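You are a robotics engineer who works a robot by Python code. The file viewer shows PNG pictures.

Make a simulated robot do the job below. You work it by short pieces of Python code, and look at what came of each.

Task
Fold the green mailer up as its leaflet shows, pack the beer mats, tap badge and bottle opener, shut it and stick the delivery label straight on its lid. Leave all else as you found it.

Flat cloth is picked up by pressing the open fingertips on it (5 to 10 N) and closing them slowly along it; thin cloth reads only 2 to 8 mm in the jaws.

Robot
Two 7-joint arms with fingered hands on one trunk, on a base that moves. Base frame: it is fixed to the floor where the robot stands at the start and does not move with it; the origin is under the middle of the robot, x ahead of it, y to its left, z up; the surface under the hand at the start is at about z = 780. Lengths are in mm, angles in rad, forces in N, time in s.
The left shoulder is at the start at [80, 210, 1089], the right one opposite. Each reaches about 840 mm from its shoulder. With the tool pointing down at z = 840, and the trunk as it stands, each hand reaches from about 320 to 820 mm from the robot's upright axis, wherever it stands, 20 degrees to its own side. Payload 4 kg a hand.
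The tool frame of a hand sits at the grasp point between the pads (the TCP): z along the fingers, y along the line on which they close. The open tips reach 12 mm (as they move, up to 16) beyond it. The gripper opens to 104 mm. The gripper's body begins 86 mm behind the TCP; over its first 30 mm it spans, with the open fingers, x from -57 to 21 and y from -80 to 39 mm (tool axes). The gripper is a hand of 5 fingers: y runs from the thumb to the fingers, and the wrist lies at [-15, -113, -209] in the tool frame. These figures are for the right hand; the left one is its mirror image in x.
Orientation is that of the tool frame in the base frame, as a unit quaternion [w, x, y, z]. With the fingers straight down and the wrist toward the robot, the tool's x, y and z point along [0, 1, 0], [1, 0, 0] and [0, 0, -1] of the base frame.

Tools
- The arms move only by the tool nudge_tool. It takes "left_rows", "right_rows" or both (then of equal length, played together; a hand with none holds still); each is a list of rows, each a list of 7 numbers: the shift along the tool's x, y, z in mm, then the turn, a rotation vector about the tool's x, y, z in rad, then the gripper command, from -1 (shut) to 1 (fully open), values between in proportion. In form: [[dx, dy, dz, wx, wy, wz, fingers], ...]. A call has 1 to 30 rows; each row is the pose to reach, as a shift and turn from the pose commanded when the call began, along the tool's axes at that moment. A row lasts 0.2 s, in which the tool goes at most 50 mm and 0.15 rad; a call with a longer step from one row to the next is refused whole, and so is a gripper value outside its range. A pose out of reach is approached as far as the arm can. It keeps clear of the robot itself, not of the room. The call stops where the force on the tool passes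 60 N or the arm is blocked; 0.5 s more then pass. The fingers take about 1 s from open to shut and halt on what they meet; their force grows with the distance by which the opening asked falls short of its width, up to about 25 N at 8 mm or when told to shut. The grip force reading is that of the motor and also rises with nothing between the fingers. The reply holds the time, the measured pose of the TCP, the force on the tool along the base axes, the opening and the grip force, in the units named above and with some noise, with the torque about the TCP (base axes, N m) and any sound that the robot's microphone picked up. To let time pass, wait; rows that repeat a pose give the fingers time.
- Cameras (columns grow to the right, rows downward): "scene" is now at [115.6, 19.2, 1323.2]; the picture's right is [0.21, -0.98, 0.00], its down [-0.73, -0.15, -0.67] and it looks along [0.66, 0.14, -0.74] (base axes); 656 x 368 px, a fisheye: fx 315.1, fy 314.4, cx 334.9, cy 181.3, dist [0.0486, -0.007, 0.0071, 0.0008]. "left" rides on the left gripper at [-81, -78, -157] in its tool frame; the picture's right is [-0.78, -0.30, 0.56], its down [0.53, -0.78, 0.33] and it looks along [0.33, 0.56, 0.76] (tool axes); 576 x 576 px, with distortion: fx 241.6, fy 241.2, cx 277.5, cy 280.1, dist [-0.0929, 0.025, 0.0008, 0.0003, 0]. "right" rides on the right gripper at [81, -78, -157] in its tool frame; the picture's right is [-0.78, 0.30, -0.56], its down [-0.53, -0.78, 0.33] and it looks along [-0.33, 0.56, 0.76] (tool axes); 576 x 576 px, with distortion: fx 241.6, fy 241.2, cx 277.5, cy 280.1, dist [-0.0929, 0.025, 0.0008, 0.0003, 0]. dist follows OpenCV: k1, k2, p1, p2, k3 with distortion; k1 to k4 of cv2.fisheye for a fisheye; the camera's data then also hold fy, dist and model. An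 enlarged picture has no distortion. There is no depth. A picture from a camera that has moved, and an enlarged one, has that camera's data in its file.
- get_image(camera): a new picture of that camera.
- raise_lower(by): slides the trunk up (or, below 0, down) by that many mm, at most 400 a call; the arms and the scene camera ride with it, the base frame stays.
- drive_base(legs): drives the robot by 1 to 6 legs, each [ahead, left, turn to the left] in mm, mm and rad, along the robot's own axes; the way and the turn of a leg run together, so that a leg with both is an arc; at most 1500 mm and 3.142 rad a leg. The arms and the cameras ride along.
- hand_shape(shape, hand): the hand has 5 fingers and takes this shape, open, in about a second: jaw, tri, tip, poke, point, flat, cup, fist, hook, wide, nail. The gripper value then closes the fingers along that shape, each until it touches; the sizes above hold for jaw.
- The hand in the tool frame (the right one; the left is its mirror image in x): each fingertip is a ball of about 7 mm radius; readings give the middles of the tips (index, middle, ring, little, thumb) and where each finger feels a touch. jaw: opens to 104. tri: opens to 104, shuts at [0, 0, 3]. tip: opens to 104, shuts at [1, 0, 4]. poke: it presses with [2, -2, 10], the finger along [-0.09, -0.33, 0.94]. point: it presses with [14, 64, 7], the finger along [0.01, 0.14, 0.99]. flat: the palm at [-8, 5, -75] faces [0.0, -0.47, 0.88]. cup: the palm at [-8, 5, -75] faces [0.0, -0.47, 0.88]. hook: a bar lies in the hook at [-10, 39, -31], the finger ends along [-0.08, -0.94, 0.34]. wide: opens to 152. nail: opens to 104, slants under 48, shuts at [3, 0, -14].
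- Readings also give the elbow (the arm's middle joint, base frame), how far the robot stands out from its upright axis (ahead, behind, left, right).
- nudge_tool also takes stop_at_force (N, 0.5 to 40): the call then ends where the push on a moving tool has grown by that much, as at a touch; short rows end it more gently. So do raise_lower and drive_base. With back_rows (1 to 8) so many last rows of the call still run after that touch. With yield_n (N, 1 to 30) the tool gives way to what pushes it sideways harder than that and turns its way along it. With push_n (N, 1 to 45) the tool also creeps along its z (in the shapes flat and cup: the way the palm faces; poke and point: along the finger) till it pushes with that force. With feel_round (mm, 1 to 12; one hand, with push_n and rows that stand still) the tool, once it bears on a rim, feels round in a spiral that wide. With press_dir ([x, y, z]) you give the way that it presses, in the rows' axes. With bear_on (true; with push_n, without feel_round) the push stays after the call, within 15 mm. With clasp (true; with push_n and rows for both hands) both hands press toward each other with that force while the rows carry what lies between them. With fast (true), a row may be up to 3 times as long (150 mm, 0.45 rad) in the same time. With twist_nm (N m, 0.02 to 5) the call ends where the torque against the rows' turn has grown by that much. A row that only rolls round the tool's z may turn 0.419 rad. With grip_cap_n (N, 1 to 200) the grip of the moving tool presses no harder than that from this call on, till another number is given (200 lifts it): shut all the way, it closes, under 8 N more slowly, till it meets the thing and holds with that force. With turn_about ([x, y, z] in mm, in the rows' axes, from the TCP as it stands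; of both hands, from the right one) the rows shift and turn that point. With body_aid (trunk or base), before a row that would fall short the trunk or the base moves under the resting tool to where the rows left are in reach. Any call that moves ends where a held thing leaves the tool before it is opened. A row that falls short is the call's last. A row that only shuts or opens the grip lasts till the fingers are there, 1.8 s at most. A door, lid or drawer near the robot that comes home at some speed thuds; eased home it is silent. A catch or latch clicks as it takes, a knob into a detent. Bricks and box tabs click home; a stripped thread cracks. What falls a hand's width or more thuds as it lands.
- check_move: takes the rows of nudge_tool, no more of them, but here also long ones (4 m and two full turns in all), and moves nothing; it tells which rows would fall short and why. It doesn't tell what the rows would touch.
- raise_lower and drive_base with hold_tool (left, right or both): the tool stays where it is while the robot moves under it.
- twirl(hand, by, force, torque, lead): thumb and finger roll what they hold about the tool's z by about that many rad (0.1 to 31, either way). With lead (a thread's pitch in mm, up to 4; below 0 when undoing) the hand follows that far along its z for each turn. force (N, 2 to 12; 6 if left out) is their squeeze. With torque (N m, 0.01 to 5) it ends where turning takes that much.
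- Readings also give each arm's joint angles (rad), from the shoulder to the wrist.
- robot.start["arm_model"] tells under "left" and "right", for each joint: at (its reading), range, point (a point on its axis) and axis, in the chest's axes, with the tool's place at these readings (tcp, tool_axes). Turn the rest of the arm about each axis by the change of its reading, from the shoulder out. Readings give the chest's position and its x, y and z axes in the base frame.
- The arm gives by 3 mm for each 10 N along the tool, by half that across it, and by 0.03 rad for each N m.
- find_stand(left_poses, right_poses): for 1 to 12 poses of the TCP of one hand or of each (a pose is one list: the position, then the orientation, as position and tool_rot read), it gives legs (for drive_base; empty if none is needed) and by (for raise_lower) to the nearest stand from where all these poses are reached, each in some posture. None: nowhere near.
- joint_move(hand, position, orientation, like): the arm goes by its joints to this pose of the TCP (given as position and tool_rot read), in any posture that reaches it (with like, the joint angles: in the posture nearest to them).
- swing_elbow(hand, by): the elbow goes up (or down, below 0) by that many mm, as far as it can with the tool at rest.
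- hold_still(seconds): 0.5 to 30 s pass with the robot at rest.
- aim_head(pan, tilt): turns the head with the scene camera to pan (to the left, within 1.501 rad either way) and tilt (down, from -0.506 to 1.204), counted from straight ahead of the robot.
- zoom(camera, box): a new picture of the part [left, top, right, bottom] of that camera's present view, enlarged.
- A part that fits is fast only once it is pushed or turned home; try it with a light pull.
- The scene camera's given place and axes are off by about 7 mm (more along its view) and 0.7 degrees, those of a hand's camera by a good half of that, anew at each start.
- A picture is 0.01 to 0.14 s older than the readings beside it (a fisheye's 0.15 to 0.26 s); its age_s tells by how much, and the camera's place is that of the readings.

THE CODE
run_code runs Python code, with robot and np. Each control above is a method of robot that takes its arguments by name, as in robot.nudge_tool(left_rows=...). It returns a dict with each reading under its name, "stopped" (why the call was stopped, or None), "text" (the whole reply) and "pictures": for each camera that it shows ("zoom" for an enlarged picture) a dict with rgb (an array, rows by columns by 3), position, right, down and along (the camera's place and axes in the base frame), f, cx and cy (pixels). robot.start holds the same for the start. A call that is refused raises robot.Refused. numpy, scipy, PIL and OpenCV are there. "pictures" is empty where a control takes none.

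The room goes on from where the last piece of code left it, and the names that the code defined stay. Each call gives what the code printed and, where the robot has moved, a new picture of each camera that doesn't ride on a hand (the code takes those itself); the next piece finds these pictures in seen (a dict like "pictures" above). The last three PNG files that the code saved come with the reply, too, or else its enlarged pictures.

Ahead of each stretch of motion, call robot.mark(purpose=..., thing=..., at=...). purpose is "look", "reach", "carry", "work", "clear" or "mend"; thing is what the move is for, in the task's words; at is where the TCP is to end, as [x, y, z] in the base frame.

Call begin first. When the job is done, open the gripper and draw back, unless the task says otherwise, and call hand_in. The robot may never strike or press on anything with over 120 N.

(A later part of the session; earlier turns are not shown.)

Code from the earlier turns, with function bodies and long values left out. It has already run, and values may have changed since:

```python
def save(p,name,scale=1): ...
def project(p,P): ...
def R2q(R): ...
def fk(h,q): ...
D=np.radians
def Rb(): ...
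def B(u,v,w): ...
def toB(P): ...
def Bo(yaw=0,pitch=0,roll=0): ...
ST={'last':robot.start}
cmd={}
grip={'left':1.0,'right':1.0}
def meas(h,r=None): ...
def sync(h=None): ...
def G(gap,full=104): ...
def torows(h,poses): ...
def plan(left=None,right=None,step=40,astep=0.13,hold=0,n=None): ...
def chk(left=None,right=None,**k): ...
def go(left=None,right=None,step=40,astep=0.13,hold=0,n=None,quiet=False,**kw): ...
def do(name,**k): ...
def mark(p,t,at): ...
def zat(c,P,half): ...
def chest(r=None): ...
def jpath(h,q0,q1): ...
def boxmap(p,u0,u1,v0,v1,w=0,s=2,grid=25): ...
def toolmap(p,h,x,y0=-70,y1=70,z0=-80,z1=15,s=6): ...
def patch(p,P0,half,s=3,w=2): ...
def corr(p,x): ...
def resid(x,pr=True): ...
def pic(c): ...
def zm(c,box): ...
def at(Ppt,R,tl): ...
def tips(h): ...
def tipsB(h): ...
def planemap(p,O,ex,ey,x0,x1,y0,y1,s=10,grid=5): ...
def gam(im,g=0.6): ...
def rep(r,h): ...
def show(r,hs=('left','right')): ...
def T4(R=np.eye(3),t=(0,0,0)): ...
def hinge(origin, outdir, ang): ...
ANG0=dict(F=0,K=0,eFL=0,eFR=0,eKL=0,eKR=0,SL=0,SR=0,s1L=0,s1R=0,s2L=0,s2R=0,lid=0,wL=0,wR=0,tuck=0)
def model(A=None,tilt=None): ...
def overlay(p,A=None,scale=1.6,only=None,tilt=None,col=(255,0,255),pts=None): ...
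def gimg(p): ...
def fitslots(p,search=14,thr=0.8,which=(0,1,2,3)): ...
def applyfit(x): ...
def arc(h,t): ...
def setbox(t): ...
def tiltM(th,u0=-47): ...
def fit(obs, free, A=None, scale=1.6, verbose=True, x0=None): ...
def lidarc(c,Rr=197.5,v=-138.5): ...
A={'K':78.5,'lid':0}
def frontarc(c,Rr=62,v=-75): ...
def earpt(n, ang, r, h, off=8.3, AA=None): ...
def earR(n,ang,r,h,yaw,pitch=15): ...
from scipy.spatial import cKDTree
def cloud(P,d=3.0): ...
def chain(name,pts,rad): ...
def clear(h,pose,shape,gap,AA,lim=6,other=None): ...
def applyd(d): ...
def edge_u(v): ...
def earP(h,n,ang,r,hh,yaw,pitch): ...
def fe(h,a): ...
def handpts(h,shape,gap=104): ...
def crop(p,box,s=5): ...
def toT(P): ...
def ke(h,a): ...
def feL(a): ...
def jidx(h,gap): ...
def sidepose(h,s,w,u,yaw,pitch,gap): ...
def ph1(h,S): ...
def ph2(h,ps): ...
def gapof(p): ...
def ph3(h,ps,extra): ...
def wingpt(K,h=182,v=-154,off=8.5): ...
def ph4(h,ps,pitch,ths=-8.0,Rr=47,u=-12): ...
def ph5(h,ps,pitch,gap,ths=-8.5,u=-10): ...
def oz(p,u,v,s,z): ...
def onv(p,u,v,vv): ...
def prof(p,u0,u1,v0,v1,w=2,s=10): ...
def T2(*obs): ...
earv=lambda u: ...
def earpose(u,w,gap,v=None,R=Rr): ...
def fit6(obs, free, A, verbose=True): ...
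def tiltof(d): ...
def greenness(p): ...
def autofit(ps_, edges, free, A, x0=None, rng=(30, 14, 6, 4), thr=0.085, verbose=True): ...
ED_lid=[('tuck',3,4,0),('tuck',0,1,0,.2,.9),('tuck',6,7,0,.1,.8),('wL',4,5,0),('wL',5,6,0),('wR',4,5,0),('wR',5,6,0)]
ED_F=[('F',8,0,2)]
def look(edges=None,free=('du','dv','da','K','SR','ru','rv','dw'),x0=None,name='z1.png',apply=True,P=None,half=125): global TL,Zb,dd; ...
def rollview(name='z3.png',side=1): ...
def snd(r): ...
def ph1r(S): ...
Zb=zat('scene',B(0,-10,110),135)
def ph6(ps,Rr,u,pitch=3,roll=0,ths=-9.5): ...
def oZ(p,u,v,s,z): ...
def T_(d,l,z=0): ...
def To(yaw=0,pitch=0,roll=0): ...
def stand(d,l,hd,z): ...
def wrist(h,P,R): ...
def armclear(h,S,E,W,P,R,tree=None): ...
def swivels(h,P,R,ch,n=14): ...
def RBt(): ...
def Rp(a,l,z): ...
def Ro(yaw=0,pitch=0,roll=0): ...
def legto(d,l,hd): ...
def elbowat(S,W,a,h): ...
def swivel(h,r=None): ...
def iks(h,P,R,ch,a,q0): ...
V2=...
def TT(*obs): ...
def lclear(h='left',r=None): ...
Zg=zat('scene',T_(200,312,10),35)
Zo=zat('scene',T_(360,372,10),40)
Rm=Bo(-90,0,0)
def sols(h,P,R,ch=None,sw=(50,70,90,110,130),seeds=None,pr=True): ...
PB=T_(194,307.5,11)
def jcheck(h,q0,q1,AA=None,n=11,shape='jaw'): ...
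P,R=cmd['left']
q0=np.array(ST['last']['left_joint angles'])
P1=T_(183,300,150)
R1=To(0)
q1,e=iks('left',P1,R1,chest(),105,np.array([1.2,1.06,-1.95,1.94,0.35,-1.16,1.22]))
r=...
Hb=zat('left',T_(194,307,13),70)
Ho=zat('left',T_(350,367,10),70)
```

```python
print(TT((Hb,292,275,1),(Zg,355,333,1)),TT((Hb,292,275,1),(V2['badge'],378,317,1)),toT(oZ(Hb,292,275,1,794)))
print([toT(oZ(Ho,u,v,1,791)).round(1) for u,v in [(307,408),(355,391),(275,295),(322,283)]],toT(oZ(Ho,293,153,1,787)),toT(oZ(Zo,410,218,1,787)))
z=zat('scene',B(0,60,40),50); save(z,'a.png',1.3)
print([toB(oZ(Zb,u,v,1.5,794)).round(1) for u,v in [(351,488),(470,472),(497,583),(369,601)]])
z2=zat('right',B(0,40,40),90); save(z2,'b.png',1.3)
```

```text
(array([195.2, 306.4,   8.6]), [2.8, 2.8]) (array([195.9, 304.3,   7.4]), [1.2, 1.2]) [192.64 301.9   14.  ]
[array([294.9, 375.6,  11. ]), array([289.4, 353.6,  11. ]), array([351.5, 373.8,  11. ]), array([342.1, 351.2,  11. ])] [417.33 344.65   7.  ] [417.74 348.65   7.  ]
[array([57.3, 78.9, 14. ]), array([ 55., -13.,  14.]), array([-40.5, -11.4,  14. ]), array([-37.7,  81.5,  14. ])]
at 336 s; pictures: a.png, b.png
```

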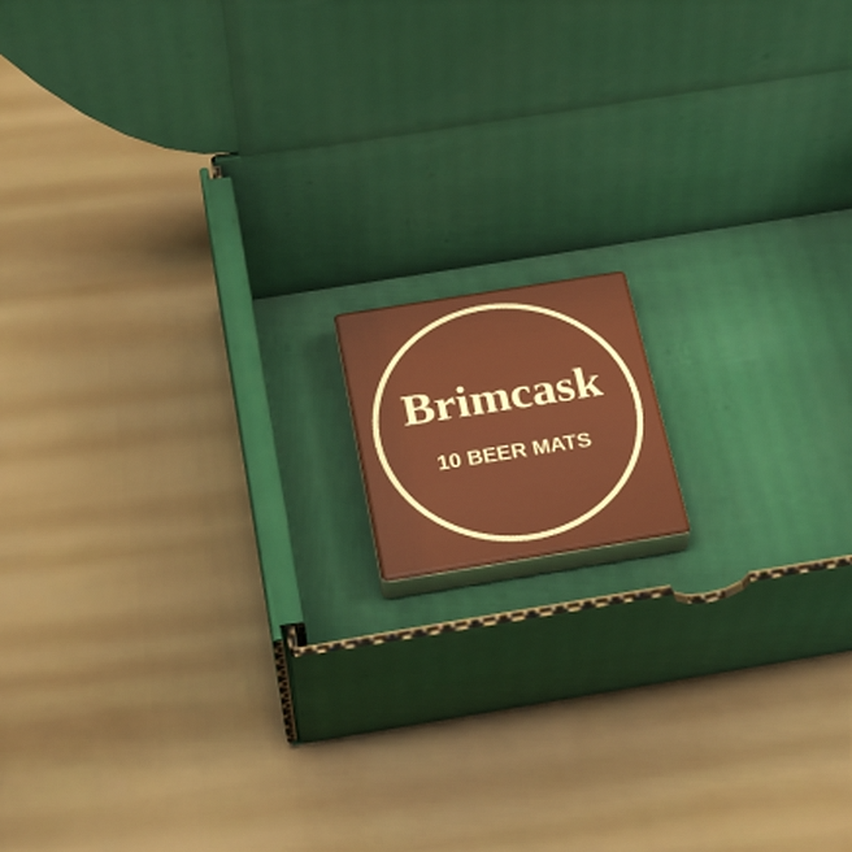

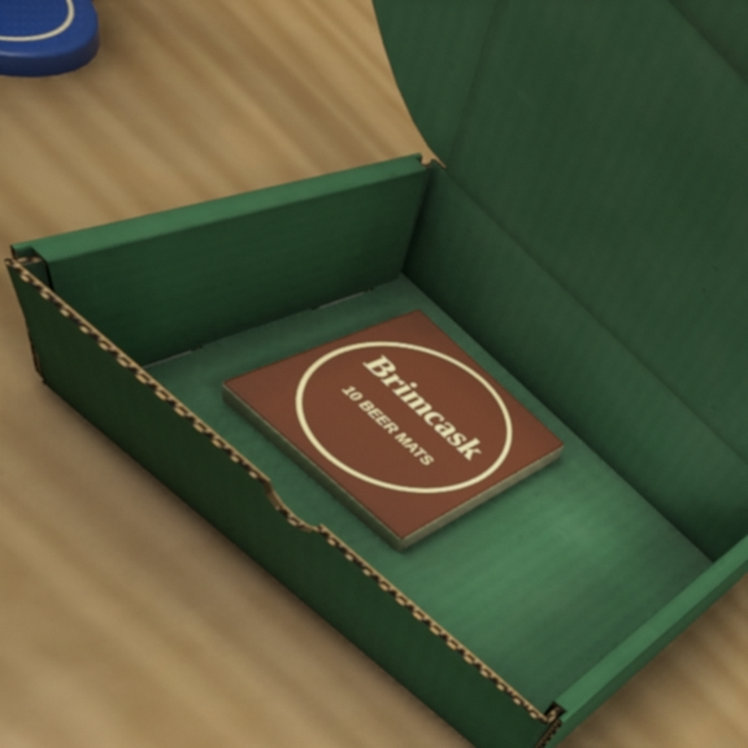

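```python
applyd({'du':0.2,'dv':-1.6,'da':0})
PB=T_(194,303.5,11); grip['left']=1.0
mark('reach','tap badge',PB)
go(left=[(T_(193,303.5,60),R1),(T_(194,303.5,24),R1)],step=32,quiet=True)
r=go(left=[(PB,R1)],step=5,stop_at_force=4); lclear('left')
r=go(left=[(None,None,G(84)),(None,None,-1.0)],n=4,hold=1,grip_cap_n=14); lclear('left')
save(zat('left',T_(194,304,13),110),'a.png')
```

```text
t 339.2 stopped: 
  left B [ 22.36 290.84  11.2 ] F_B [-0.93  0.99  3.2 ] T [0.1, -0.18, 0.01] gap 103.7 gf 0.0 elbow [ 317.  618. 1096.] q [ 1.23  0.81 -2.08  1.57  0.09 -0.87  1.23]
   touch [None, [8.5, 61.8, 10.9], None, None, None] meanF None idx,thumb [ 81.5  283.67   7.62] [-38.42 292.25   9.19] []
left swivel 110 clear [246, 91, 64] T [193.7 303.5  11.2] chest z 1295.3
t 341.0 stopped: 
  left B [ 23.05 290.71  11.7 ] F_B [2.04 0.02 3.8 ] T [0.04, -0.13, -0.02] gap 73.4 gf 13.5 elbow [ 317.  618. 1096.] q [ 1.23  0.81 -2.08  1.57  0.09 -0.87  1.23]
   touch [[-5.7, 41.5, 3.8], [8.7, 44.5, 9.2], None, None, [0.0, -37.9, 4.1]] meanF [ 1.12 -0.06  3.74] idx,thumb [ 68.21 284.08   7.57] [-18.75 291.15   8.15] []
left swivel 110 clear [246, 91, 64] T [194.4 303.3  11.7] chest z 1295.3
at 341 s; pictures: scene, a.png
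```

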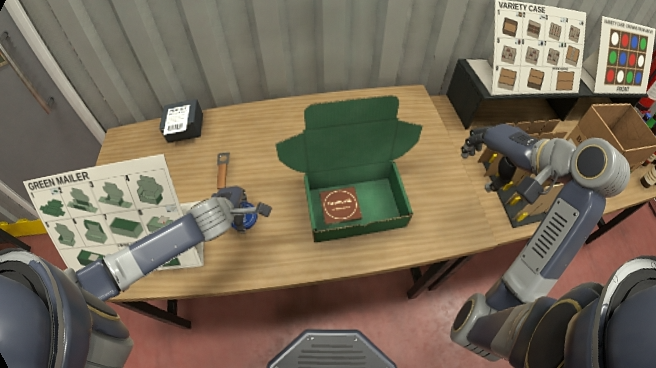

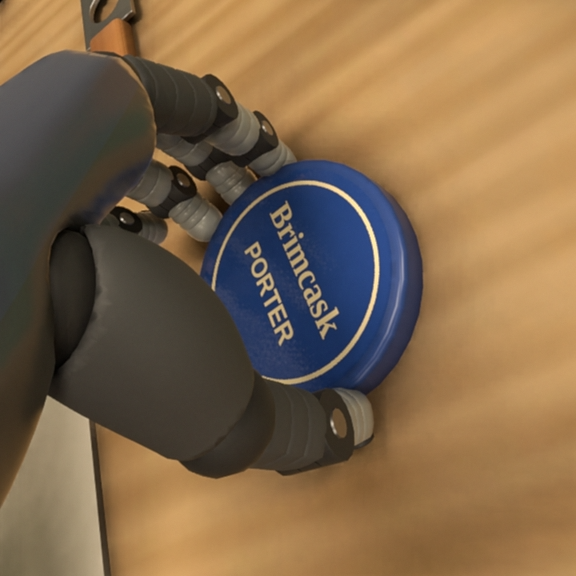

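```python
Rg=Bo(0); 
for w in (14,60,110): print(w,clear('left',(B(-2,-56,w),Rg),'jaw',90,A,lim=16))
RW=(B(10,-275,310),Bo(0,0,45))
sols('right',*RW); 
print('tuck start'); sols('right',B(84,-78,280),Bo(0,0,45),sw=(90,110,130,150))
print('tuck end'); sols('right',B(32,-78,212),Bo(0,85,45),sw=(90,110,130,150))
print(swivel('right'))
chk(left=[(T_(192,300,70),R1,-1.),(T_(175,250,135),R1),(B(-8,60,140),Rg),(B(-4,-40,125),Rg),(B(-2,-56,80),Rg),(B(-2,-56,14),Rg)],right=[RW])
```

```text
14 idx/base:1 mid/base:0 ring/base:4 th/base:2 th/F:13 mid/K:11 ring/K:13 idx/table:4 mid/table:3 ring/table:7 th/table:5
60 th/F:15 mid/K:14 ring/K:16 mid/lid:14 ring/lid:16
110 
  sw 50 [ 1.04  1.78 -2.26  1.07 -3.01 -0.97 -0.72] margin -0.15 [672, 818, 664]
  sw 70 [ 1.13  1.63 -1.94  1.07  2.84 -0.98 -0.51] margin 0.02 [672, 818, 664]
  sw 90 [ 1.17  1.45 -1.64  1.07  2.45 -1.07 -0.33] margin 0.41 [672, 818, 664]
  sw 90 [-1.98 -1.45  1.5   1.07  2.45 -1.07 -0.33] margin -0.3 [672, 818, 664]
  sw 110 [ 1.15  1.28 -1.34  1.07  2.09 -1.2  -0.2 ] margin 0.72 [672, 814, 664]
  sw 110 [-1.99 -1.28  1.8   1.07  2.09 -1.2  -0.2 ] margin -0.13 [672, 815, 664]
  sw 130 [ 1.08  1.11 -1.01  1.07  1.77 -1.37 -0.14] margin 0.64 [672, 797, 664]
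  sw 130 [-2.06 -1.11  2.13  1.07  1.77 -1.37 -0.14] margin -0.19 [672, 797, 664]
tuck start
  sw 90 [ 0.85  1.4  -1.71  1.31  2.15 -0.6   0.13] margin 0.71 [672, 610, 471]
  sw 110 [ 0.85  1.19 -1.43  1.31  1.77 -0.8   0.26] margin 0.97 [672, 610, 471]
  sw 130 [ 0.78  0.98 -1.12  1.32  1.49 -1.01  0.28] margin 1.0 [672, 610, 471]
  sw 150 [ 0.62  0.81 -0.74  1.32  1.23 -1.22  0.23] margin 0.79 [654, 610, 471]
tuck end
  sw 90 [ 0.82  0.81 -1.97  0.76 -2.51 -1.48 -2.6 ] margin 0.35 [671, 598, 466]
  sw 110 [ 0.86  0.68 -1.68  0.76 -2.85 -1.42 -2.48] margin 0.01 [670, 598, 466]
  sw 130 [ 0.85  0.55 -1.34  0.76  3.09 -1.4  -2.35] margin -0.23 [662, 598, 466]
  sw 150 [ 0.73  0.44 -0.92  0.76  2.74 -1.43 -2.23] margin 0.12 [634, 595, 466]
-179
every row is in reach
left fingertips at the last pose, as now bent (base frame): [[727.0, 79.0, 787.0], [725.0, 95.0, 787.0], [716.0, 111.0, 791.0], [715.0, 126.0, 803.0], [642.0, 68.0, 789.0]]
right fingertips at the last pose, as now bent (base frame): [[769.0, -121.0, 1092.0], [771.0, -135.0, 1079.0], [776.0, -148.0, 1071.0], [780.0, -166.0, 1069.0], [698.0, -141.0, 1088.0]]
at 341 s; pictures: scene
```

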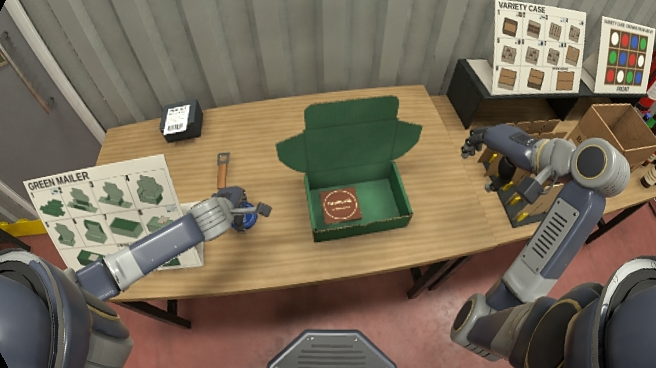

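```python
mark('carry','tap badge',B(-2,-55,14))
r=go(left=[(T_(193,302,45),R1,-1.)],step=17,quiet=True); print(r['left_finger_gap'],r['left_force'])
if not r['stopped'] and r['left_finger_gap']>65:
    r=go(left=[(T_(182,265,120),R1),(T_(170,190,140),Rg),(B(-10,40,140),Rg),(B(-5,-40,120),Rg),(B(-3,-55,70),Rg),(B(-2,-55,28),Rg)],right=[(B(-10,-280,320),Bo(0,0,30),G(60))],step=36)
    save(zat('left',B(-2,-50,14),130),'a.png'); save(zat('right',B(0,-30,20),80),'b.png')
```

```text
72.9 [0.2, 0.9, -0.7]
t 346.1 stopped: 
  left B [ -2.56 -56.05  24.5 ] F_B [-0.65 -0.18 -0.9 ] T [0.02, -0.04, -0.01] gap 74.0 gf 14.0 elbow [ 477.  347. 1098.] q [-0.32  0.85 -1.35  0.85  0.21 -1.22  1.63]
   touch [[-7.0, 41.3, 5.6], [9.8, 39.6, 5.0], None, None, [-2.1, -36.3, 4.2]] meanF None idx,thumb [ 42.62 -61.31  19.84] [-44.37 -58.08  21.93] []
  right B [  -9.86 -278.34  319.1 ] F_B [0.53 0.1  0.2 ] T [0.02, 0.0, -0.01] gap 58.8 gf 0.1 elbow [ 443. -128. 1088.] q [ 0.53  0.87  0.13  1.32  0.75 -1.9  -0.28]
   touch None meanF None idx,thumb [  27.53 -270.97  318.8 ] [ -47.45 -276.97  317.06] []
at 346 s; pictures: scene, a.png, b.png
```

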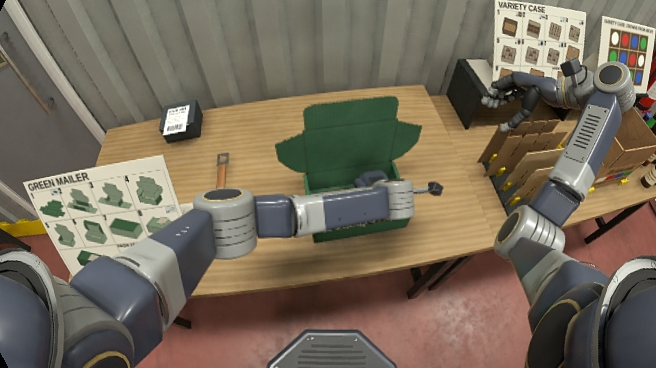

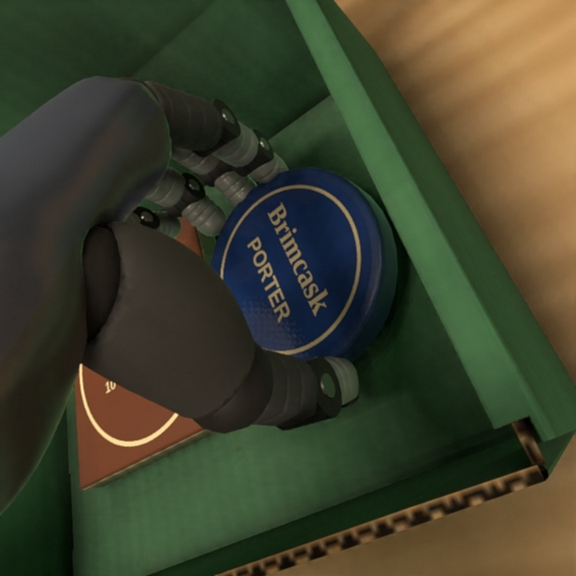

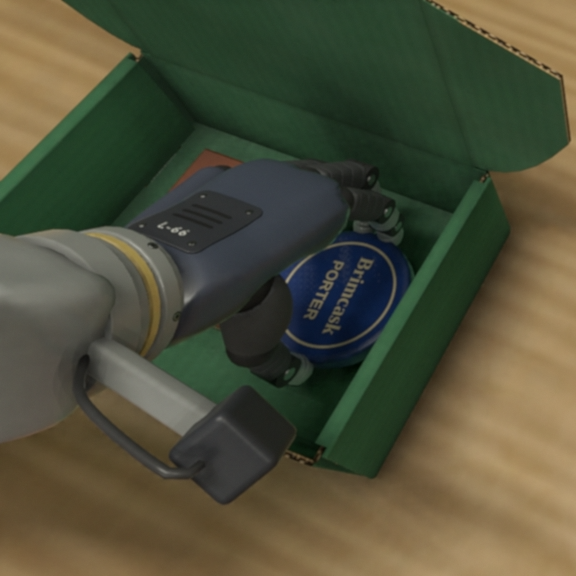

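```python
sync('left')
r=go(left=[(B(-2,-54.5,14.5),Rg)],step=4,stop_at_force=4)
PO=T_(350,365,11)
for yaw,pit in [(60,0),(70,0),(80,0),(70,-15),(88,-15),(88,-25)]:
    print(yaw,pit); sols('left',PO,To(yaw,pit),sw=(70,90,110),seeds=[[0.3,1.1,-1.7,0.6,0.7,-1.2,2.0]])
print('with roll'); 
for yaw,pit,ro in [(88,0,-15),(88,0,-25),(80,0,-20),(80,-10,-20),(0,0,0)]:
    print(yaw,pit,ro); sols('left',PO,To(yaw,pit,ro),sw=(70,90,110),seeds=[[0.3,1.1,-1.7,0.6,0.7,-1.2,2.0]])
```

```text
t 347.6 stopped: 
  left B [ -1.12 -54.9   15.7 ] F_B [ 0.09  1.   -0.7 ] T [-0.01, 0.0, 0.01] gap 73.3 gf 13.9 elbow [ 474.  344. 1093.] q [-0.33  0.84 -1.35  0.83  0.19 -1.19  1.64]
   touch [[-6.0, 40.8, 5.2], [10.0, 40.4, 3.8], None, None, [-1.0, -35.4, 3.7]] meanF None idx,thumb [ 44.1  -60.17  11.43] [-42.81 -55.53  12.28] []
60 0
  sw 70 [ 0.37  1.14 -2.08  0.65  0.95 -1.07  1.99] margin 0.49 [140, 41, 65]
  sw 90 [ 0.41  1.04 -1.77  0.65  0.65 -1.15  1.91] margin 0.62 [135, 36, 65]
  sw 110 [ 0.41  0.93 -1.44  0.65  0.36 -1.2   1.8 ] margin 0.62 [138, 39, 65]
70 0
  sw 70 [ 0.28  1.13 -2.04  0.5   1.04 -1.14  2.04] margin 0.47 [137, 53, 61]
  sw 90 [ 0.31  1.04 -1.72  0.5   0.73 -1.21  1.98] margin 0.47 [130, 47, 61]
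  sw 110 [ 0.3   0.96 -1.38  0.5   0.41 -1.26  1.9 ] margin 0.47 [132, 50, 61]
80 0
  sw 70 [ 0.17  1.1  -1.99  0.3   1.14 -1.2   2.05] margin 0.27 [138, 66, 52]
  sw 90 [ 0.18  1.05 -1.66  0.3   0.81 -1.25  2.02] margin 0.27 [133, 62, 52]
  sw 110 [ 0.17  1.   -1.31  0.3   0.48 -1.28  1.98] margin 0.27 [133, 63, 52]
70 -15
  sw 70 [ 0.38  1.17 -2.03  0.49  1.33 -1.03  1.78] margin 0.46 [144, 22, 61]
  sw 90 [ 0.41  1.09 -1.7   0.49  1.01 -1.11  1.74] margin 0.46 [137, 14, 61]
  sw 110 [ 0.4   1.   -1.36  0.49  0.7  -1.17  1.68] margin 0.46 [135, 12, 61]
88 -15
  sw 70 [ 0.28  1.14 -1.99  0.31  1.42 -1.14  1.96] margin 0.28 [138, 33, 42]
  sw 90 [ 0.29  1.09 -1.65  0.31  1.08 -1.2   1.94] margin 0.28 [132, 28, 42]
  sw 110 [ 0.29  1.04 -1.3   0.31  0.75 -1.24  1.9 ] margin 0.28 [130, 25, 42]
88 -25
  sw 70 [ 0.37  1.16 -1.99  0.34  1.59 -1.08  1.82] margin 0.31 [142, 11, 40]
  sw 90 [ 0.39  1.1  -1.66  0.34  1.25 -1.14  1.81] margin 0.31 [136, 3, 40]
  sw 110 [ 0.38  1.04 -1.31  0.34  0.92 -1.19  1.78] margin 0.31 [133, -2, 40]
with roll
88 0 -15
  sw 70 [ 0.3   1.12 -2.07  0.59  0.97 -1.18  2.55] margin 0.45 [136, 56, 34]
  sw 90 [ 0.34  1.02 -1.76  0.59  0.66 -1.25  2.47] margin 0.53 [131, 52, 34]
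  sw 110 [ 0.34  0.92 -1.42  0.59  0.35 -1.3   2.38] margin 0.56 [134, 54, 34]
88 0 -25
  sw 70 [ 0.37  1.1  -2.13  0.75  0.77 -1.15  2.83] margin 0.17 [137, 55, 27]
  sw 90 [ 0.43  0.99 -1.83  0.75  0.49 -1.22  2.72] margin 0.28 [136, 51, 27]
  sw 110 [ 0.45  0.86 -1.52  0.75  0.2  -1.26  2.59] margin 0.41 [143, 54, 27]
80 0 -20
  sw 70 [ 0.42  1.12 -2.13  0.79  0.78 -1.09  2.66] margin 0.34 [141, 45, 33]
  sw 90 [ 0.48  1.   -1.84  0.79  0.5  -1.17  2.54] margin 0.46 [140, 42, 33]
  sw 110 [ 0.5   0.87 -1.53  0.79  0.23 -1.22  2.4 ] margin 0.6 [147, 45, 33]
80 -10 -20
  sw 70 [ 0.52  1.16 -2.13  0.85  0.9  -0.96  2.58] margin 0.42 [153, 21, 29]
  sw 90 [ 0.59  1.03 -1.84  0.85  0.64 -1.06  2.46] margin 0.54 [151, 19, 29]
  sw 110 [ 0.6   0.89 -1.53  0.85  0.39 -1.13  2.32] margin 0.68 [155, 22, 29]
0 0 0
  sw 70 [ 0.74  1.17 -2.15  0.93  0.76 -0.4   1.16] margin 0.42 [177, -33, 1]
  sw 90 [ 0.82  1.03 -1.87  0.93  0.69 -0.51  0.89] margin 0.7 [181, -33, 1]
  sw 110 [ 0.85  0.88 -1.58  0.93  0.58 -0.6   0.65] margin 0.9 [186, -32, 1]
at 348 s; pictures: scene
```

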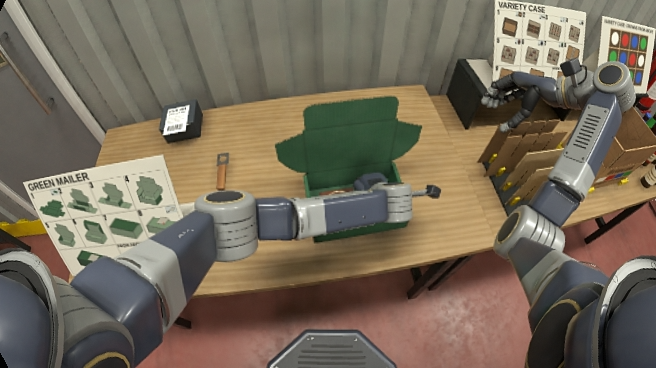

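```python
def pcheck(h,wps,AA=None,sw=None,shape='jaw',gap=104,lim=25,step=45,other=None,q=None,ch=None):
    pl=plan(**{h:wps},step=step,astep=0.2)[h]; q=np.array(ST['last'][h+'_joint angles']) if q is None else q; ch=ch or chest(); sw=sw or swivel(h)
    for P,R,g in pl:
        q,e=iks(h,P,R,ch,sw,q); p,r_,pts=fk(h,q); S=ch[1]@pts[1]+ch[0]; E=ch[1]@pts[3]+ch[0]; W=wrist(h,P,R)
        fa=np.linspace(E,W,12); dm=min(cKDTree(cloud(Pn)).query(fa)[0].min() for n,Pn in model(AA or A).items() if n in('lid','tuck','wL','wR'))-50
        print(toB(P).round(0),q,e,armclear(h,S,E,W,P,R),'fa/lid',round(dm),clear(h,(P,R),shape,gap,AA or A,lim=lim,other=other))
Ro_=To(80,0,-5)
WP=[(B(-3,-52,70),Rg),(B(-8,-35,125),Rg),(B(-15,90,150),Bo(10)),(T_(185,240,160),To(35)),(T_(270,330,165),To(62)),(T_(335,360,140),Ro_),(T_(350,364,90),Ro_)]
pcheck('left',WP,sw=100,gap=80)
```

```text
[ -3. -53.  57.] [-0.24  1.04 -1.68  0.98  0.48 -1.25  1.76] 1 [194, 199, 402] fa/lid 154 th/F:18 mid/K:19 ring/K:21 mid/lid:19 ring/lid:21
[ -6. -43.  98.] [-0.16  1.1  -1.68  1.14  0.51 -1.35  1.75] 1 [182, 187, 391] fa/lid 155 th/F:23 mid/lid:23
[ -9. -22. 128.] [-0.07  1.15 -1.69  1.3   0.54 -1.44  1.77] 1 [170, 175, 368] fa/lid 159 
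[-11.  19. 136.] [ 0.06  1.15 -1.73  1.45  0.53 -1.51  1.82] 1 [151, 156, 326] fa/lid 164 
[-13.  61. 144.] [ 0.19  1.15 -1.77  1.58  0.52 -1.56  1.86] 1 [140, 145, 282] fa/lid 171 
[-13. 102. 151.] [ 0.31  1.16 -1.8   1.69  0.51 -1.61  1.91] 1 [139, 144, 238] fa/lid 175 
[ -4. 144. 154.] [ 0.42  1.16 -1.82  1.74  0.52 -1.65  1.96] 1 [144, 148, 193] fa/lid 169 
[  4. 185. 157.] [ 0.53  1.16 -1.83  1.77  0.53 -1.68  1.99] 1 [152, 153, 147] fa/lid 164 
[ 12. 226. 160.] [ 0.65  1.17 -1.83  1.8   0.54 -1.71  2.02] 1 [165, 157, 103] fa/lid 162 
[ 41. 257. 162.] [ 0.68  1.18 -1.78  1.7   0.57 -1.72  2.03] 1 [170, 146, 74] fa/lid 138 
[ 71. 287. 163.] [ 0.69  1.19 -1.72  1.57  0.61 -1.73  2.04] 1 [172, 131, 52] fa/lid 120 
[101. 316. 165.] [ 0.67  1.2  -1.67  1.42  0.65 -1.73  2.05] 1 [170, 114, 31] fa/lid 112 
[137. 332. 151.] [ 0.6   1.19 -1.63  1.21  0.65 -1.68  2.12] 1 [161, 94, 40] fa/lid 102 
[168. 345. 130.] [ 0.52  1.17 -1.59  0.98  0.65 -1.6   2.16] 1 [151, 77, 55] fa/lid 101 
[180. 348.  90.] [ 0.45  1.12 -1.58  0.8   0.62 -1.48  2.14] 1 [141, 59, 60] fa/lid 78
at 348 s; pictures: none, as the robot has not moved
```

```python
mark('clear','tap badge',B(-8,-35,125))
grip['left']=G(70)
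go(left=[(B(-2,-54.5,13.5),Rg,G(92))],n=2,hold=1,quiet=True)
go(left=[(B(-3,-53,70),Rg,G(92)),(B(-8,-35,125),Rg,G(92))],step=38,quiet=True)
mark('reach','bottle opener',PO)
r=go(left=[(B(-15,90,150),Bo(10),G(85)),(T_(190,235,160),To(35),G(75)),(T_(278,305,160),To(62),G(66)),(T_(338,355,135),Ro_,G(60)),(T_(350,364,90),Ro_,G(56))],step=42); lclear('left')
Ho=zat('left',T_(355,366,10),110); save(Ho,'a.png',1.3); print([project(Ho,p)*1.3 for p in (T_(290,366,11),T_(373,365,11),T_(398,365,7))])
look(edges=ED_lid+ED_F,free=('du','dv','da','K'),P=B(0,0,90),apply=False)
```

```text
t 353.6 stopped: 
  left B [179.54 349.25  94.5 ] F_B [-0.61  0.52  0.1 ] T [-0.02, 0.0, 0.01] gap 56.3 gf 0.0 elbow [ 468.  506. 1108.] q [ 0.4   0.93 -1.09  0.84  0.17 -1.59  1.96]
   touch None meanF None idx,thumb [193.43 382.16  90.87] [172.95 313.65  91.02] []
left swivel 129 clear [137, 56, 60] T [349.4 365.7  94.5] chest z 1293.5
[array([211.74, 472.11]), array([407.57, 330.41]), array([474.04, 286.77])]
{'du': -0.3, 'dv': -1.5, 'da': -0.1, 'K': 86.8} n [57] of 57 med 0.2
at 354 s; pictures: scene, a.png, z1.png
```

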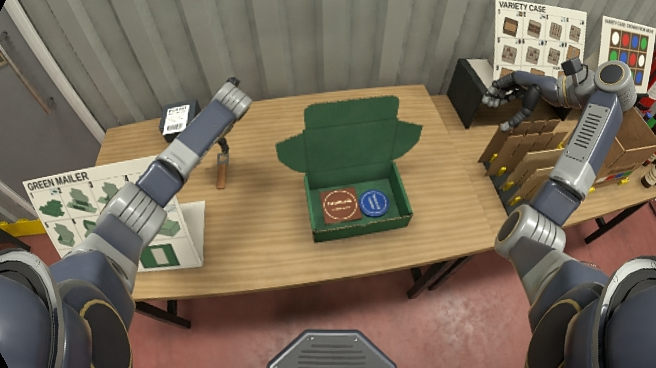

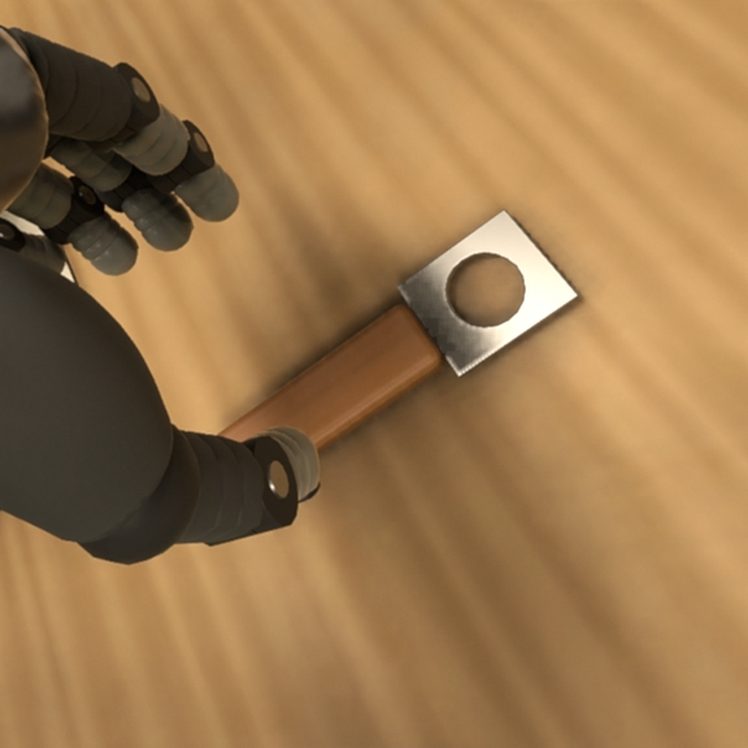

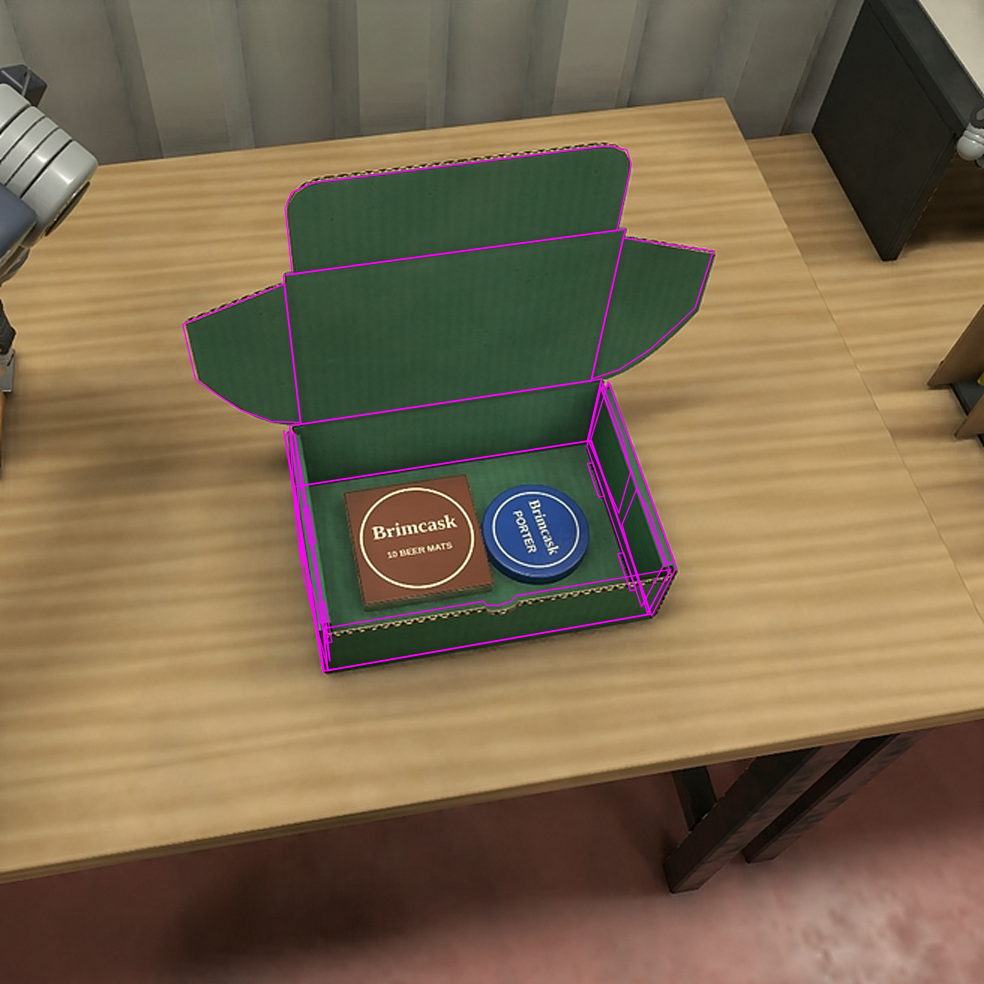

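```python
applyd({'du':-0.2,'dv':-1.0,'da':-0.1})
print([toT(oZ(Ho,u,v,1.3,787)).round(1) for u,v in [(399,286),(505,210),(578,294),(459,374),(486,289)]])
print([toT(oZ(Ho,u,v,1.3,790)).round(1) for u,v in [(222,432),(404,304),(444,360),(320,448)]])
print(TT((Ho,486,289,1.3),(Zo,361,262,1)))
pcheck('left',[(T_(353,363.5,11),To(82,0,-6))],gap=56,lim=10,step=30)
print(chk(left=[(T_(353,363.5,11),To(82,0,-6))])['text'][:0])
```

```text
[array([378.7, 380.5,   7. ]), array([421.2, 379.4,   7. ]), array([420.6, 344.5,   7. ]), array([377.7, 345.8,   7. ]), array([400.5, 362.2,   7. ])]
[array([299.3, 375.7,  10. ]), array([376.9, 373.2,  10. ]), array([376.8, 351. ,  10. ]), array([327.7, 351.5,  10. ])]
(array([400.5, 366.1,   3.1]), [2.4, 2.4])
[181. 349.  64.] [ 0.35  0.91 -1.08  0.72  0.15 -1.5   1.99] 1 [134, 55, 56] fa/lid 60 
[182. 348.  37.] [ 0.3   0.9  -1.06  0.61  0.14 -1.41  2.02] 1 [133, 56, 52] fa/lid 44 
[183. 348.  11.] [ 0.23  0.89 -1.02  0.47  0.13 -1.32  2.05] 1 [135, 60, 49] fa/lid 34 idx/table:1 mid/table:-1 ring/table:1 th/table:2
every row is in reach
left fingertips at the last pose, as now bent (base frame): [[794.0, 543.0, 790.0], [777.0, 542.0, 788.0], [760.0, 543.0, 790.0], [743.0, 544.0, 801.0], [790.0, 472.0, 790.0]]
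at 354 s; pictures: scene
```

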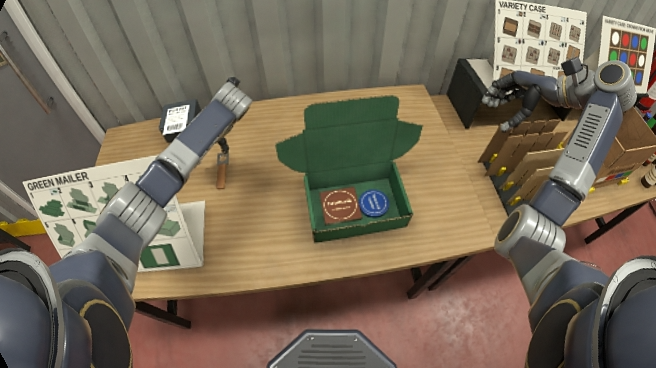

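```python
Ro_=To(83,0,-6); sync('left'); PO=T_(355,363,11.5)
mark('reach','bottle opener',PO)
go(left=[(T_(354,363,45),Ro_,G(54)),(T_(355,363,24),Ro_)],step=28,quiet=True)
r=go(left=[(PO,Ro_)],step=5,stop_at_force=4); lclear('left')
r=go(left=[(None,None,G(30)),(None,None,-1.0)],n=3,hold=1,grip_cap_n=18); lclear('left')
save(zat('left',T_(360,364,10),130),'a.png')
```

```text
t 356.0 stopped: stopped in row 3 (left hand): the force on the tool changed by as much as was asked; the commanded pose now li
  left B [187.31 346.47  14.3 ] F_B [-0.21 -0.57  0.1 ] T [-0.01, 0.03, 0.0] gap 54.7 gf 0.2 elbow [ 482.  465. 1101.] q [ 0.22  0.92 -1.07  0.44  0.18 -1.32  2.08]
   touch None meanF None idx,thumb [198.41 378.88  10.45] [183.5  312.76  11.22] []
left swivel 128 clear [133, 60, 53] T [357.7 361.8  14.3] chest z 1295.3
t 358.4 stopped: 
  left B [187.33 346.57  14.1 ] F_B [-0.43 -0.12 -0.3 ] T [0.0, -0.03, -0.01] gap 19.9 gf 18.0 elbow [ 482.  467. 1104.] q [ 0.22  0.92 -1.07  0.44  0.18 -1.32  2.08]
   touch [[-6.7, 12.6, 4.6], [10.0, 10.7, 2.7], [27.2, 8.7, -0.4], None, [-0.9, -11.9, 2.6]] meanF [-0.1  -0.04  0.28] idx,thumb [196.66 362.34  10.33] [185.43 329.26  11.97] []
left swivel 126 clear [134, 59, 53] T [357.7 361.9  14.1] chest z 1295.3
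at 358 s; pictures: scene, a.png
```

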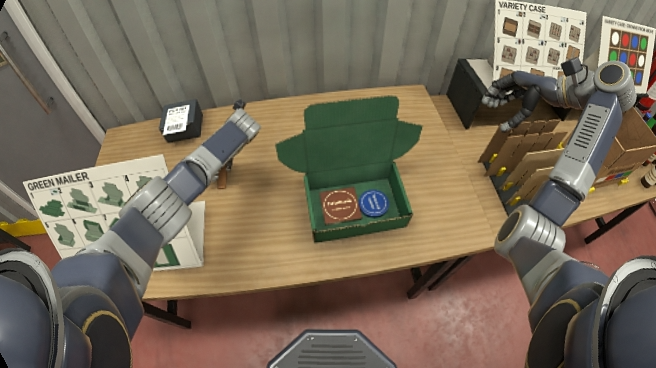

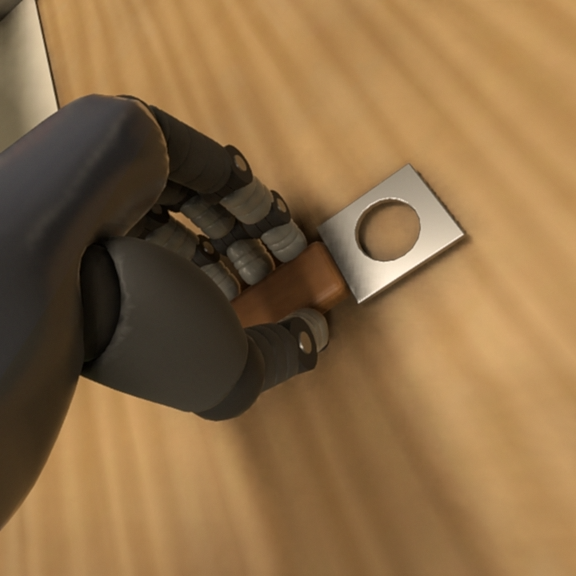

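```python
mark('carry','bottle opener',B(-5,22,28))
r=go(left=[(T_(357,362,50),Ro_,-1.)],step=14,quiet=True); print(r['left_finger_gap'],r['left_force'],r['left_touch'],r['stopped'])
save(zat('left',meas('left')[0],130),'a.png')
Rq=Bo(-30,0,-5)
WP=[(T_(350,358,110),Ro_),(T_(330,345,150),To(76,0,-6)),(T_(268,305,160),To(58,0,-5)),(T_(175,240,155),To(30,0,-5)),(B(-20,110,150),Bo(-5,0,-5)),(B(-10,35,125),Bo(-25,0,-5)),(B(-5,22,80),Rq),(B(-5,22,42),Rq)]
pcheck('left',WP,sw=115,gap=25)
```

```text
19.9 [-0.3, -0.1, -0.1] [[-6.8, 12.2, 4.2], [9.6, 10.9, 2.9], [26.1, 9.2, -0.5], None, [-0.3, -12.5, 2.0]] None
[182. 344.  92.] [ 0.4   1.02 -1.33  0.78  0.4  -1.56  2.11] 1 [132, 58, 60] fa/lid 78 
[169. 336. 131.] [ 0.49  1.05 -1.36  1.    0.41 -1.67  2.08] 1 [139, 72, 58] fa/lid 94 
[142. 320. 153.] [ 0.58  1.04 -1.42  1.24  0.4  -1.73  2.03] 1 [147, 88, 51] fa/lid 97 
[107. 298. 158.] [ 0.67  1.01 -1.5   1.45  0.38 -1.75  1.97] 1 [158, 107, 49] fa/lid 107 
[ 71. 275. 159.] [ 0.73  0.99 -1.59  1.63  0.35 -1.74  1.92] 1 [165, 128, 62] fa/lid 129 
[ 36. 252. 157.] [ 0.78  0.96 -1.69  1.78  0.31 -1.71  1.88] 1 [172, 148, 77] fa/lid 159 
[  2. 228. 155.] [ 0.82  0.95 -1.79  1.9   0.27 -1.68  1.83] 1 [178, 166, 102] fa/lid 190 
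[ -5. 190. 153.] [ 0.75  0.95 -1.8   1.9   0.26 -1.6   1.73] 1 [168, 165, 144] fa/lid 191 
[-12. 152. 152.] [ 0.68  0.95 -1.79  1.88  0.27 -1.51  1.63] 1 [159, 161, 188] fa/lid 190 
[-19. 114. 150.] [ 0.6   0.95 -1.76  1.84  0.29 -1.42  1.5 ] 1 [150, 154, 229] fa/lid 186 
[-15.  74. 138.] [ 0.52  0.94 -1.72  1.74  0.32 -1.27  1.35] 1 [143, 146, 271] fa/lid 166 
[-10.  35. 125.] [ 0.42  0.93 -1.67  1.61  0.38 -1.12  1.17] 0 [135, 138, 285] fa/lid 143 
[-5. 23. 84.] [ 0.39  0.88 -1.69  1.47  0.36 -0.97  1.09] 0 [135, 137, 277] fa/lid 127 
[-5. 22. 42.] [ 0.36  0.82 -1.72  1.35  0.31 -0.86  1.11] 0 [137, 137, 270] fa/lid 124
at 360 s; pictures: scene, a.png
```

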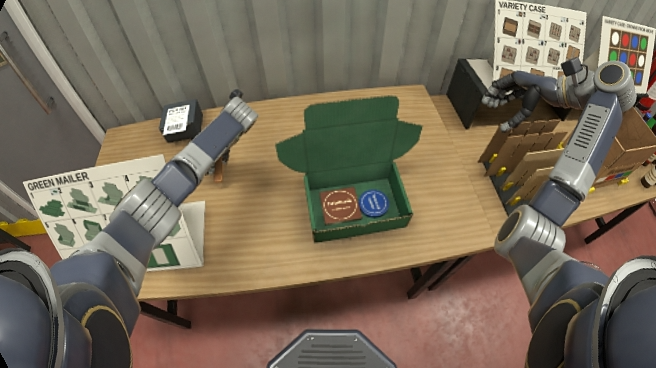

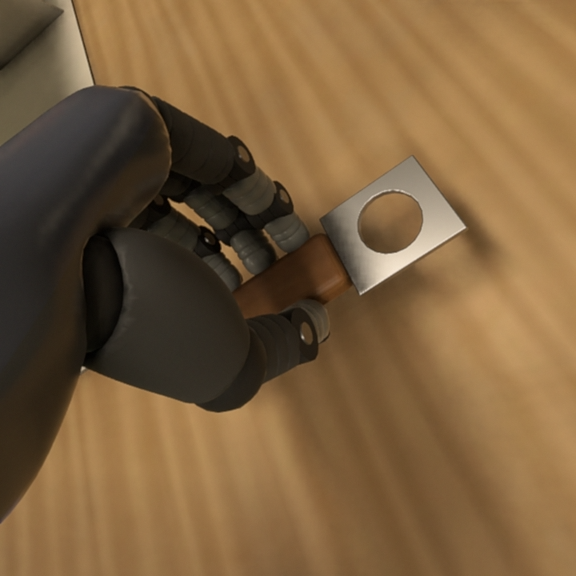

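```python
r=go(left=WP,step=36,astep=0.12)
if not r['stopped']:
    r=go(left=[(B(-5,22,27),Rq)],step=5,stop_at_force=4)
save(zat('left',meas('left')[0],150),'a.png'); save(zat('right',B(0,0,20),80),'b.png')
```

```text
t 365.3 stopped: 
  left B [-1.91 18.77 40.4 ] F_B [ 0.59 -0.11  0.1 ] T [-0.05, -0.01, 0.02] gap 19.9 gf 18.1 elbow [ 449.  488. 1079.] q [ 0.35  0.77 -1.65  1.33  0.28 -0.88  1.04]
   touch [[-6.6, 12.6, 3.5], [10.7, 10.8, 2.4], [27.5, 9.5, 0.8], None, [0.1, -11.5, 2.5]] meanF None idx,thumb [ 9.47  4.46 36.42] [-17.34  26.86  38.26] []
t 366.7 stopped: stopped in row 3 (left hand): the force on the tool changed by as much as was asked; the commanded pose now li
  left B [-2.34 19.77 30.4 ] F_B [-0.14  0.33  1.2 ] T [-0.02, 0.03, 0.02] gap 20.0 gf 17.9 elbow [ 449.  486. 1077.] q [ 0.35  0.75 -1.65  1.31  0.26 -0.86  1.04]
   touch [[-7.2, 11.6, 3.9], [10.3, 11.3, 3.2], [27.3, 8.6, -0.6], None, [0.2, -12.2, 1.6]] meanF None idx,thumb [ 9.04  5.45 26.42] [-17.76  27.85  28.26] []
at 367 s; pictures: scene, a.png, b.png
```

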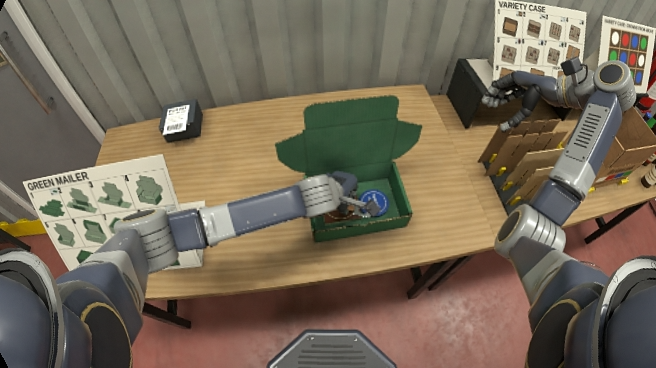

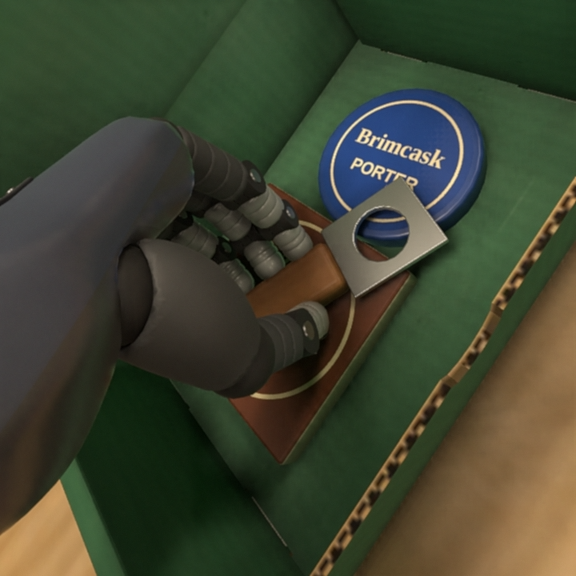

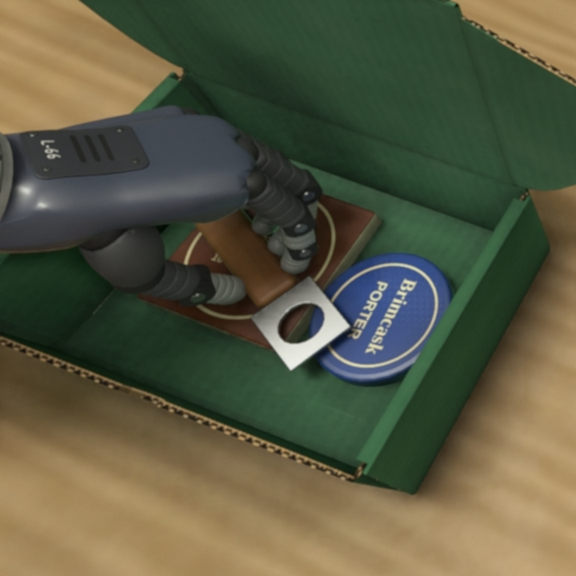

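```python
m=model(A); print({k:toB(m[k]).round(1).tolist() if False else [toB(p).round(1).tolist() for p in m[k]] for k in ('lid','tuck','wR','K','F')}); print(ANG0)
def tuckpose(th,r=52,v=-68,roll=35,p0=5,p1=88,th1=108,AA=None):
    mm=model(dict(AA or A,tuck=0)); L=np.array([toB(p) for p in mm['lid']]); top=L[np.argsort(-L[:,2])[:2]].mean(0); bot=L[np.argsort(L[:,2])[:2]].mean(0)
    ey=(top-bot)/np.linalg.norm(top-bot); en=np.array([-ey[2],0,ey[0]]); d=ey*np.cos(D(th))+en*np.sin(D(th)); no=ey*np.sin(D(th))-en*np.cos(D(th))
    C=top+d*r+no*1.25; C[1]=v; R=Bo(0,p0+(p1-p0)*th/th1,roll)
    return at(B(*C),R,(0,0,2)),R
LP=(B(-2,20,25),Rq)
for th in (0,30,60,85,108):
    ps_=tuckpose(th); print(th,toB(ps_[0]).round(0),clear('right',ps_,'jaw',3,dict(A,tuck=th),lim=12,other=('left',LP,'jaw',34)))
    sols('right',*ps_,sw=(130,150,170),seeds=[[0.53,0.87,0.13,1.32,1.2,-1.5,-0.28-th/60]])
```

```text
{'lid': [[80.7, -108.0, 77.9], [87.0, -108.0, 227.3], [87.0, 108.0, 227.3], [80.7, 108.0, 77.9]], 'tuck': [[87.0, -102.5, 227.3], [89.2, -102.5, 279.2], [89.6, -98.0, 290.2], [89.9, -86.0, 295.2], [89.9, 86.0, 295.2], [89.6, 98.0, 290.2], [89.2, 102.5, 279.2], [87.0, 102.5, 227.3]], 'wR': [[80.8, -108.0, 79.9], [81.1, -128.0, 85.9], [81.8, -148.0, 103.9], [82.8, -163.0, 125.8], [83.5, -173.5, 142.8], [85.7, -173.5, 196.8], [86.7, -108.0, 219.8]], 'K': [[76.5, -116.0, 2.0], [80.7, -116.0, 77.9], [80.7, 116.0, 77.9], [76.5, 116.0, 2.0]], 'F': [[-76.5, 116.0, 2.0], [-79.2, 116.0, 78.0], [-79.2, 11.0, 78.0], [-78.9, 8.0, 70.0], [-78.8, 0.0, 67.0], [-78.9, -8.0, 70.0], [-79.2, -11.0, 78.0], [-79.2, -116.0, 78.0], [-76.5, -116.0, 2.0]]}
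{'F': 0, 'K': 0, 'eFL': 0, 'eFR': 0, 'eKL': 0, 'eKR': 0, 'SL': 0, 'SR': 0, 's1L': 0, 's1R': 0, 's2L': 0, 's2R': 0, 'lid': 0, 'wL': 0, 'wR': 0, 'tuck': 0}
0 [ 90. -69. 281.] idx/tuck:2 mid/tuck:3 ring/tuck:4 lit/tuck:8 th/tuck:0
  sw 130 [ 0.76  0.98 -1.13  1.43  1.25 -0.98  0.36] margin 1.03 [671, 582, 463]
  sw 150 [ 0.59  0.8  -0.76  1.43  1.04 -1.19  0.26] margin 0.82 [650, 582, 463]
  sw 170 [ 0.3   0.68 -0.28  1.43  0.81 -1.37  0.11] margin 0.64 [585, 574, 463]
30 [ 63. -69. 275.] idx/tuck:2 mid/tuck:2 ring/tuck:3 lit/tuck:7 th/tuck:0
  sw 130 [ 1.09  0.8  -1.41  1.65  1.32 -0.54  0.02] margin 0.78 [671, 583, 463]
  sw 150 [ 0.96  0.56 -1.07  1.65  1.18 -0.78 -0.11] margin 0.91 [666, 583, 463]
  sw 170 [ 0.55  0.37 -0.46  1.65  1.04 -1.01 -0.25] margin 0.92 [601, 583, 463]
60 [ 42. -69. 257.] idx/tuck:2 mid/tuck:1 ring/tuck:1 lit/tuck:6 th/tuck:0
  sw 130 [ 1.34  0.66 -1.71  1.59  2.6  -0.35 -1.58] margin 0.26 [671, 583, 460]
  sw 150 [ 1.35  0.41 -1.47  1.59  2.   -0.54 -1.19] margin 0.52 [670, 583, 460]
  sw 170 [ 1.04  0.18 -0.92  1.59  1.67 -0.78 -1.09] margin 0.83 [611, 583, 460]
85 [ 34. -69. 236.] idx/tuck:2 mid/tuck:-0 ring/tuck:-0 lit/tuck:5 th/tuck:0
  sw 130 [ 1.31  0.56 -1.76  1.32 -3.13 -0.79 -2.35] margin -0.27 [671, 575, 458]
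  sw 150 [ 1.35  0.35 -1.51  1.32  2.67 -0.83 -2.06] margin 0.19 [666, 575, 458]
  sw 170 [ 1.06  0.15 -0.96  1.32  2.26 -0.97 -1.85] margin 0.6 [607, 573, 458]
108 [ 35. -69. 215.] idx/tuck:2 mid/tuck:-1 ring/tuck:-2 lit/tuck:4 th/tuck:0
  sw 130 [ 0.96  0.51 -1.51  0.9  -3.03 -1.29 -2.6 ] margin -0.17 [666, 566, 458]
  sw 170 [ 0.52  0.25 -0.46  0.9   2.55 -1.36 -2.3 ] margin 0.31 [591, 560, 458]
at 367 s; pictures: none, as the robot has not moved
```

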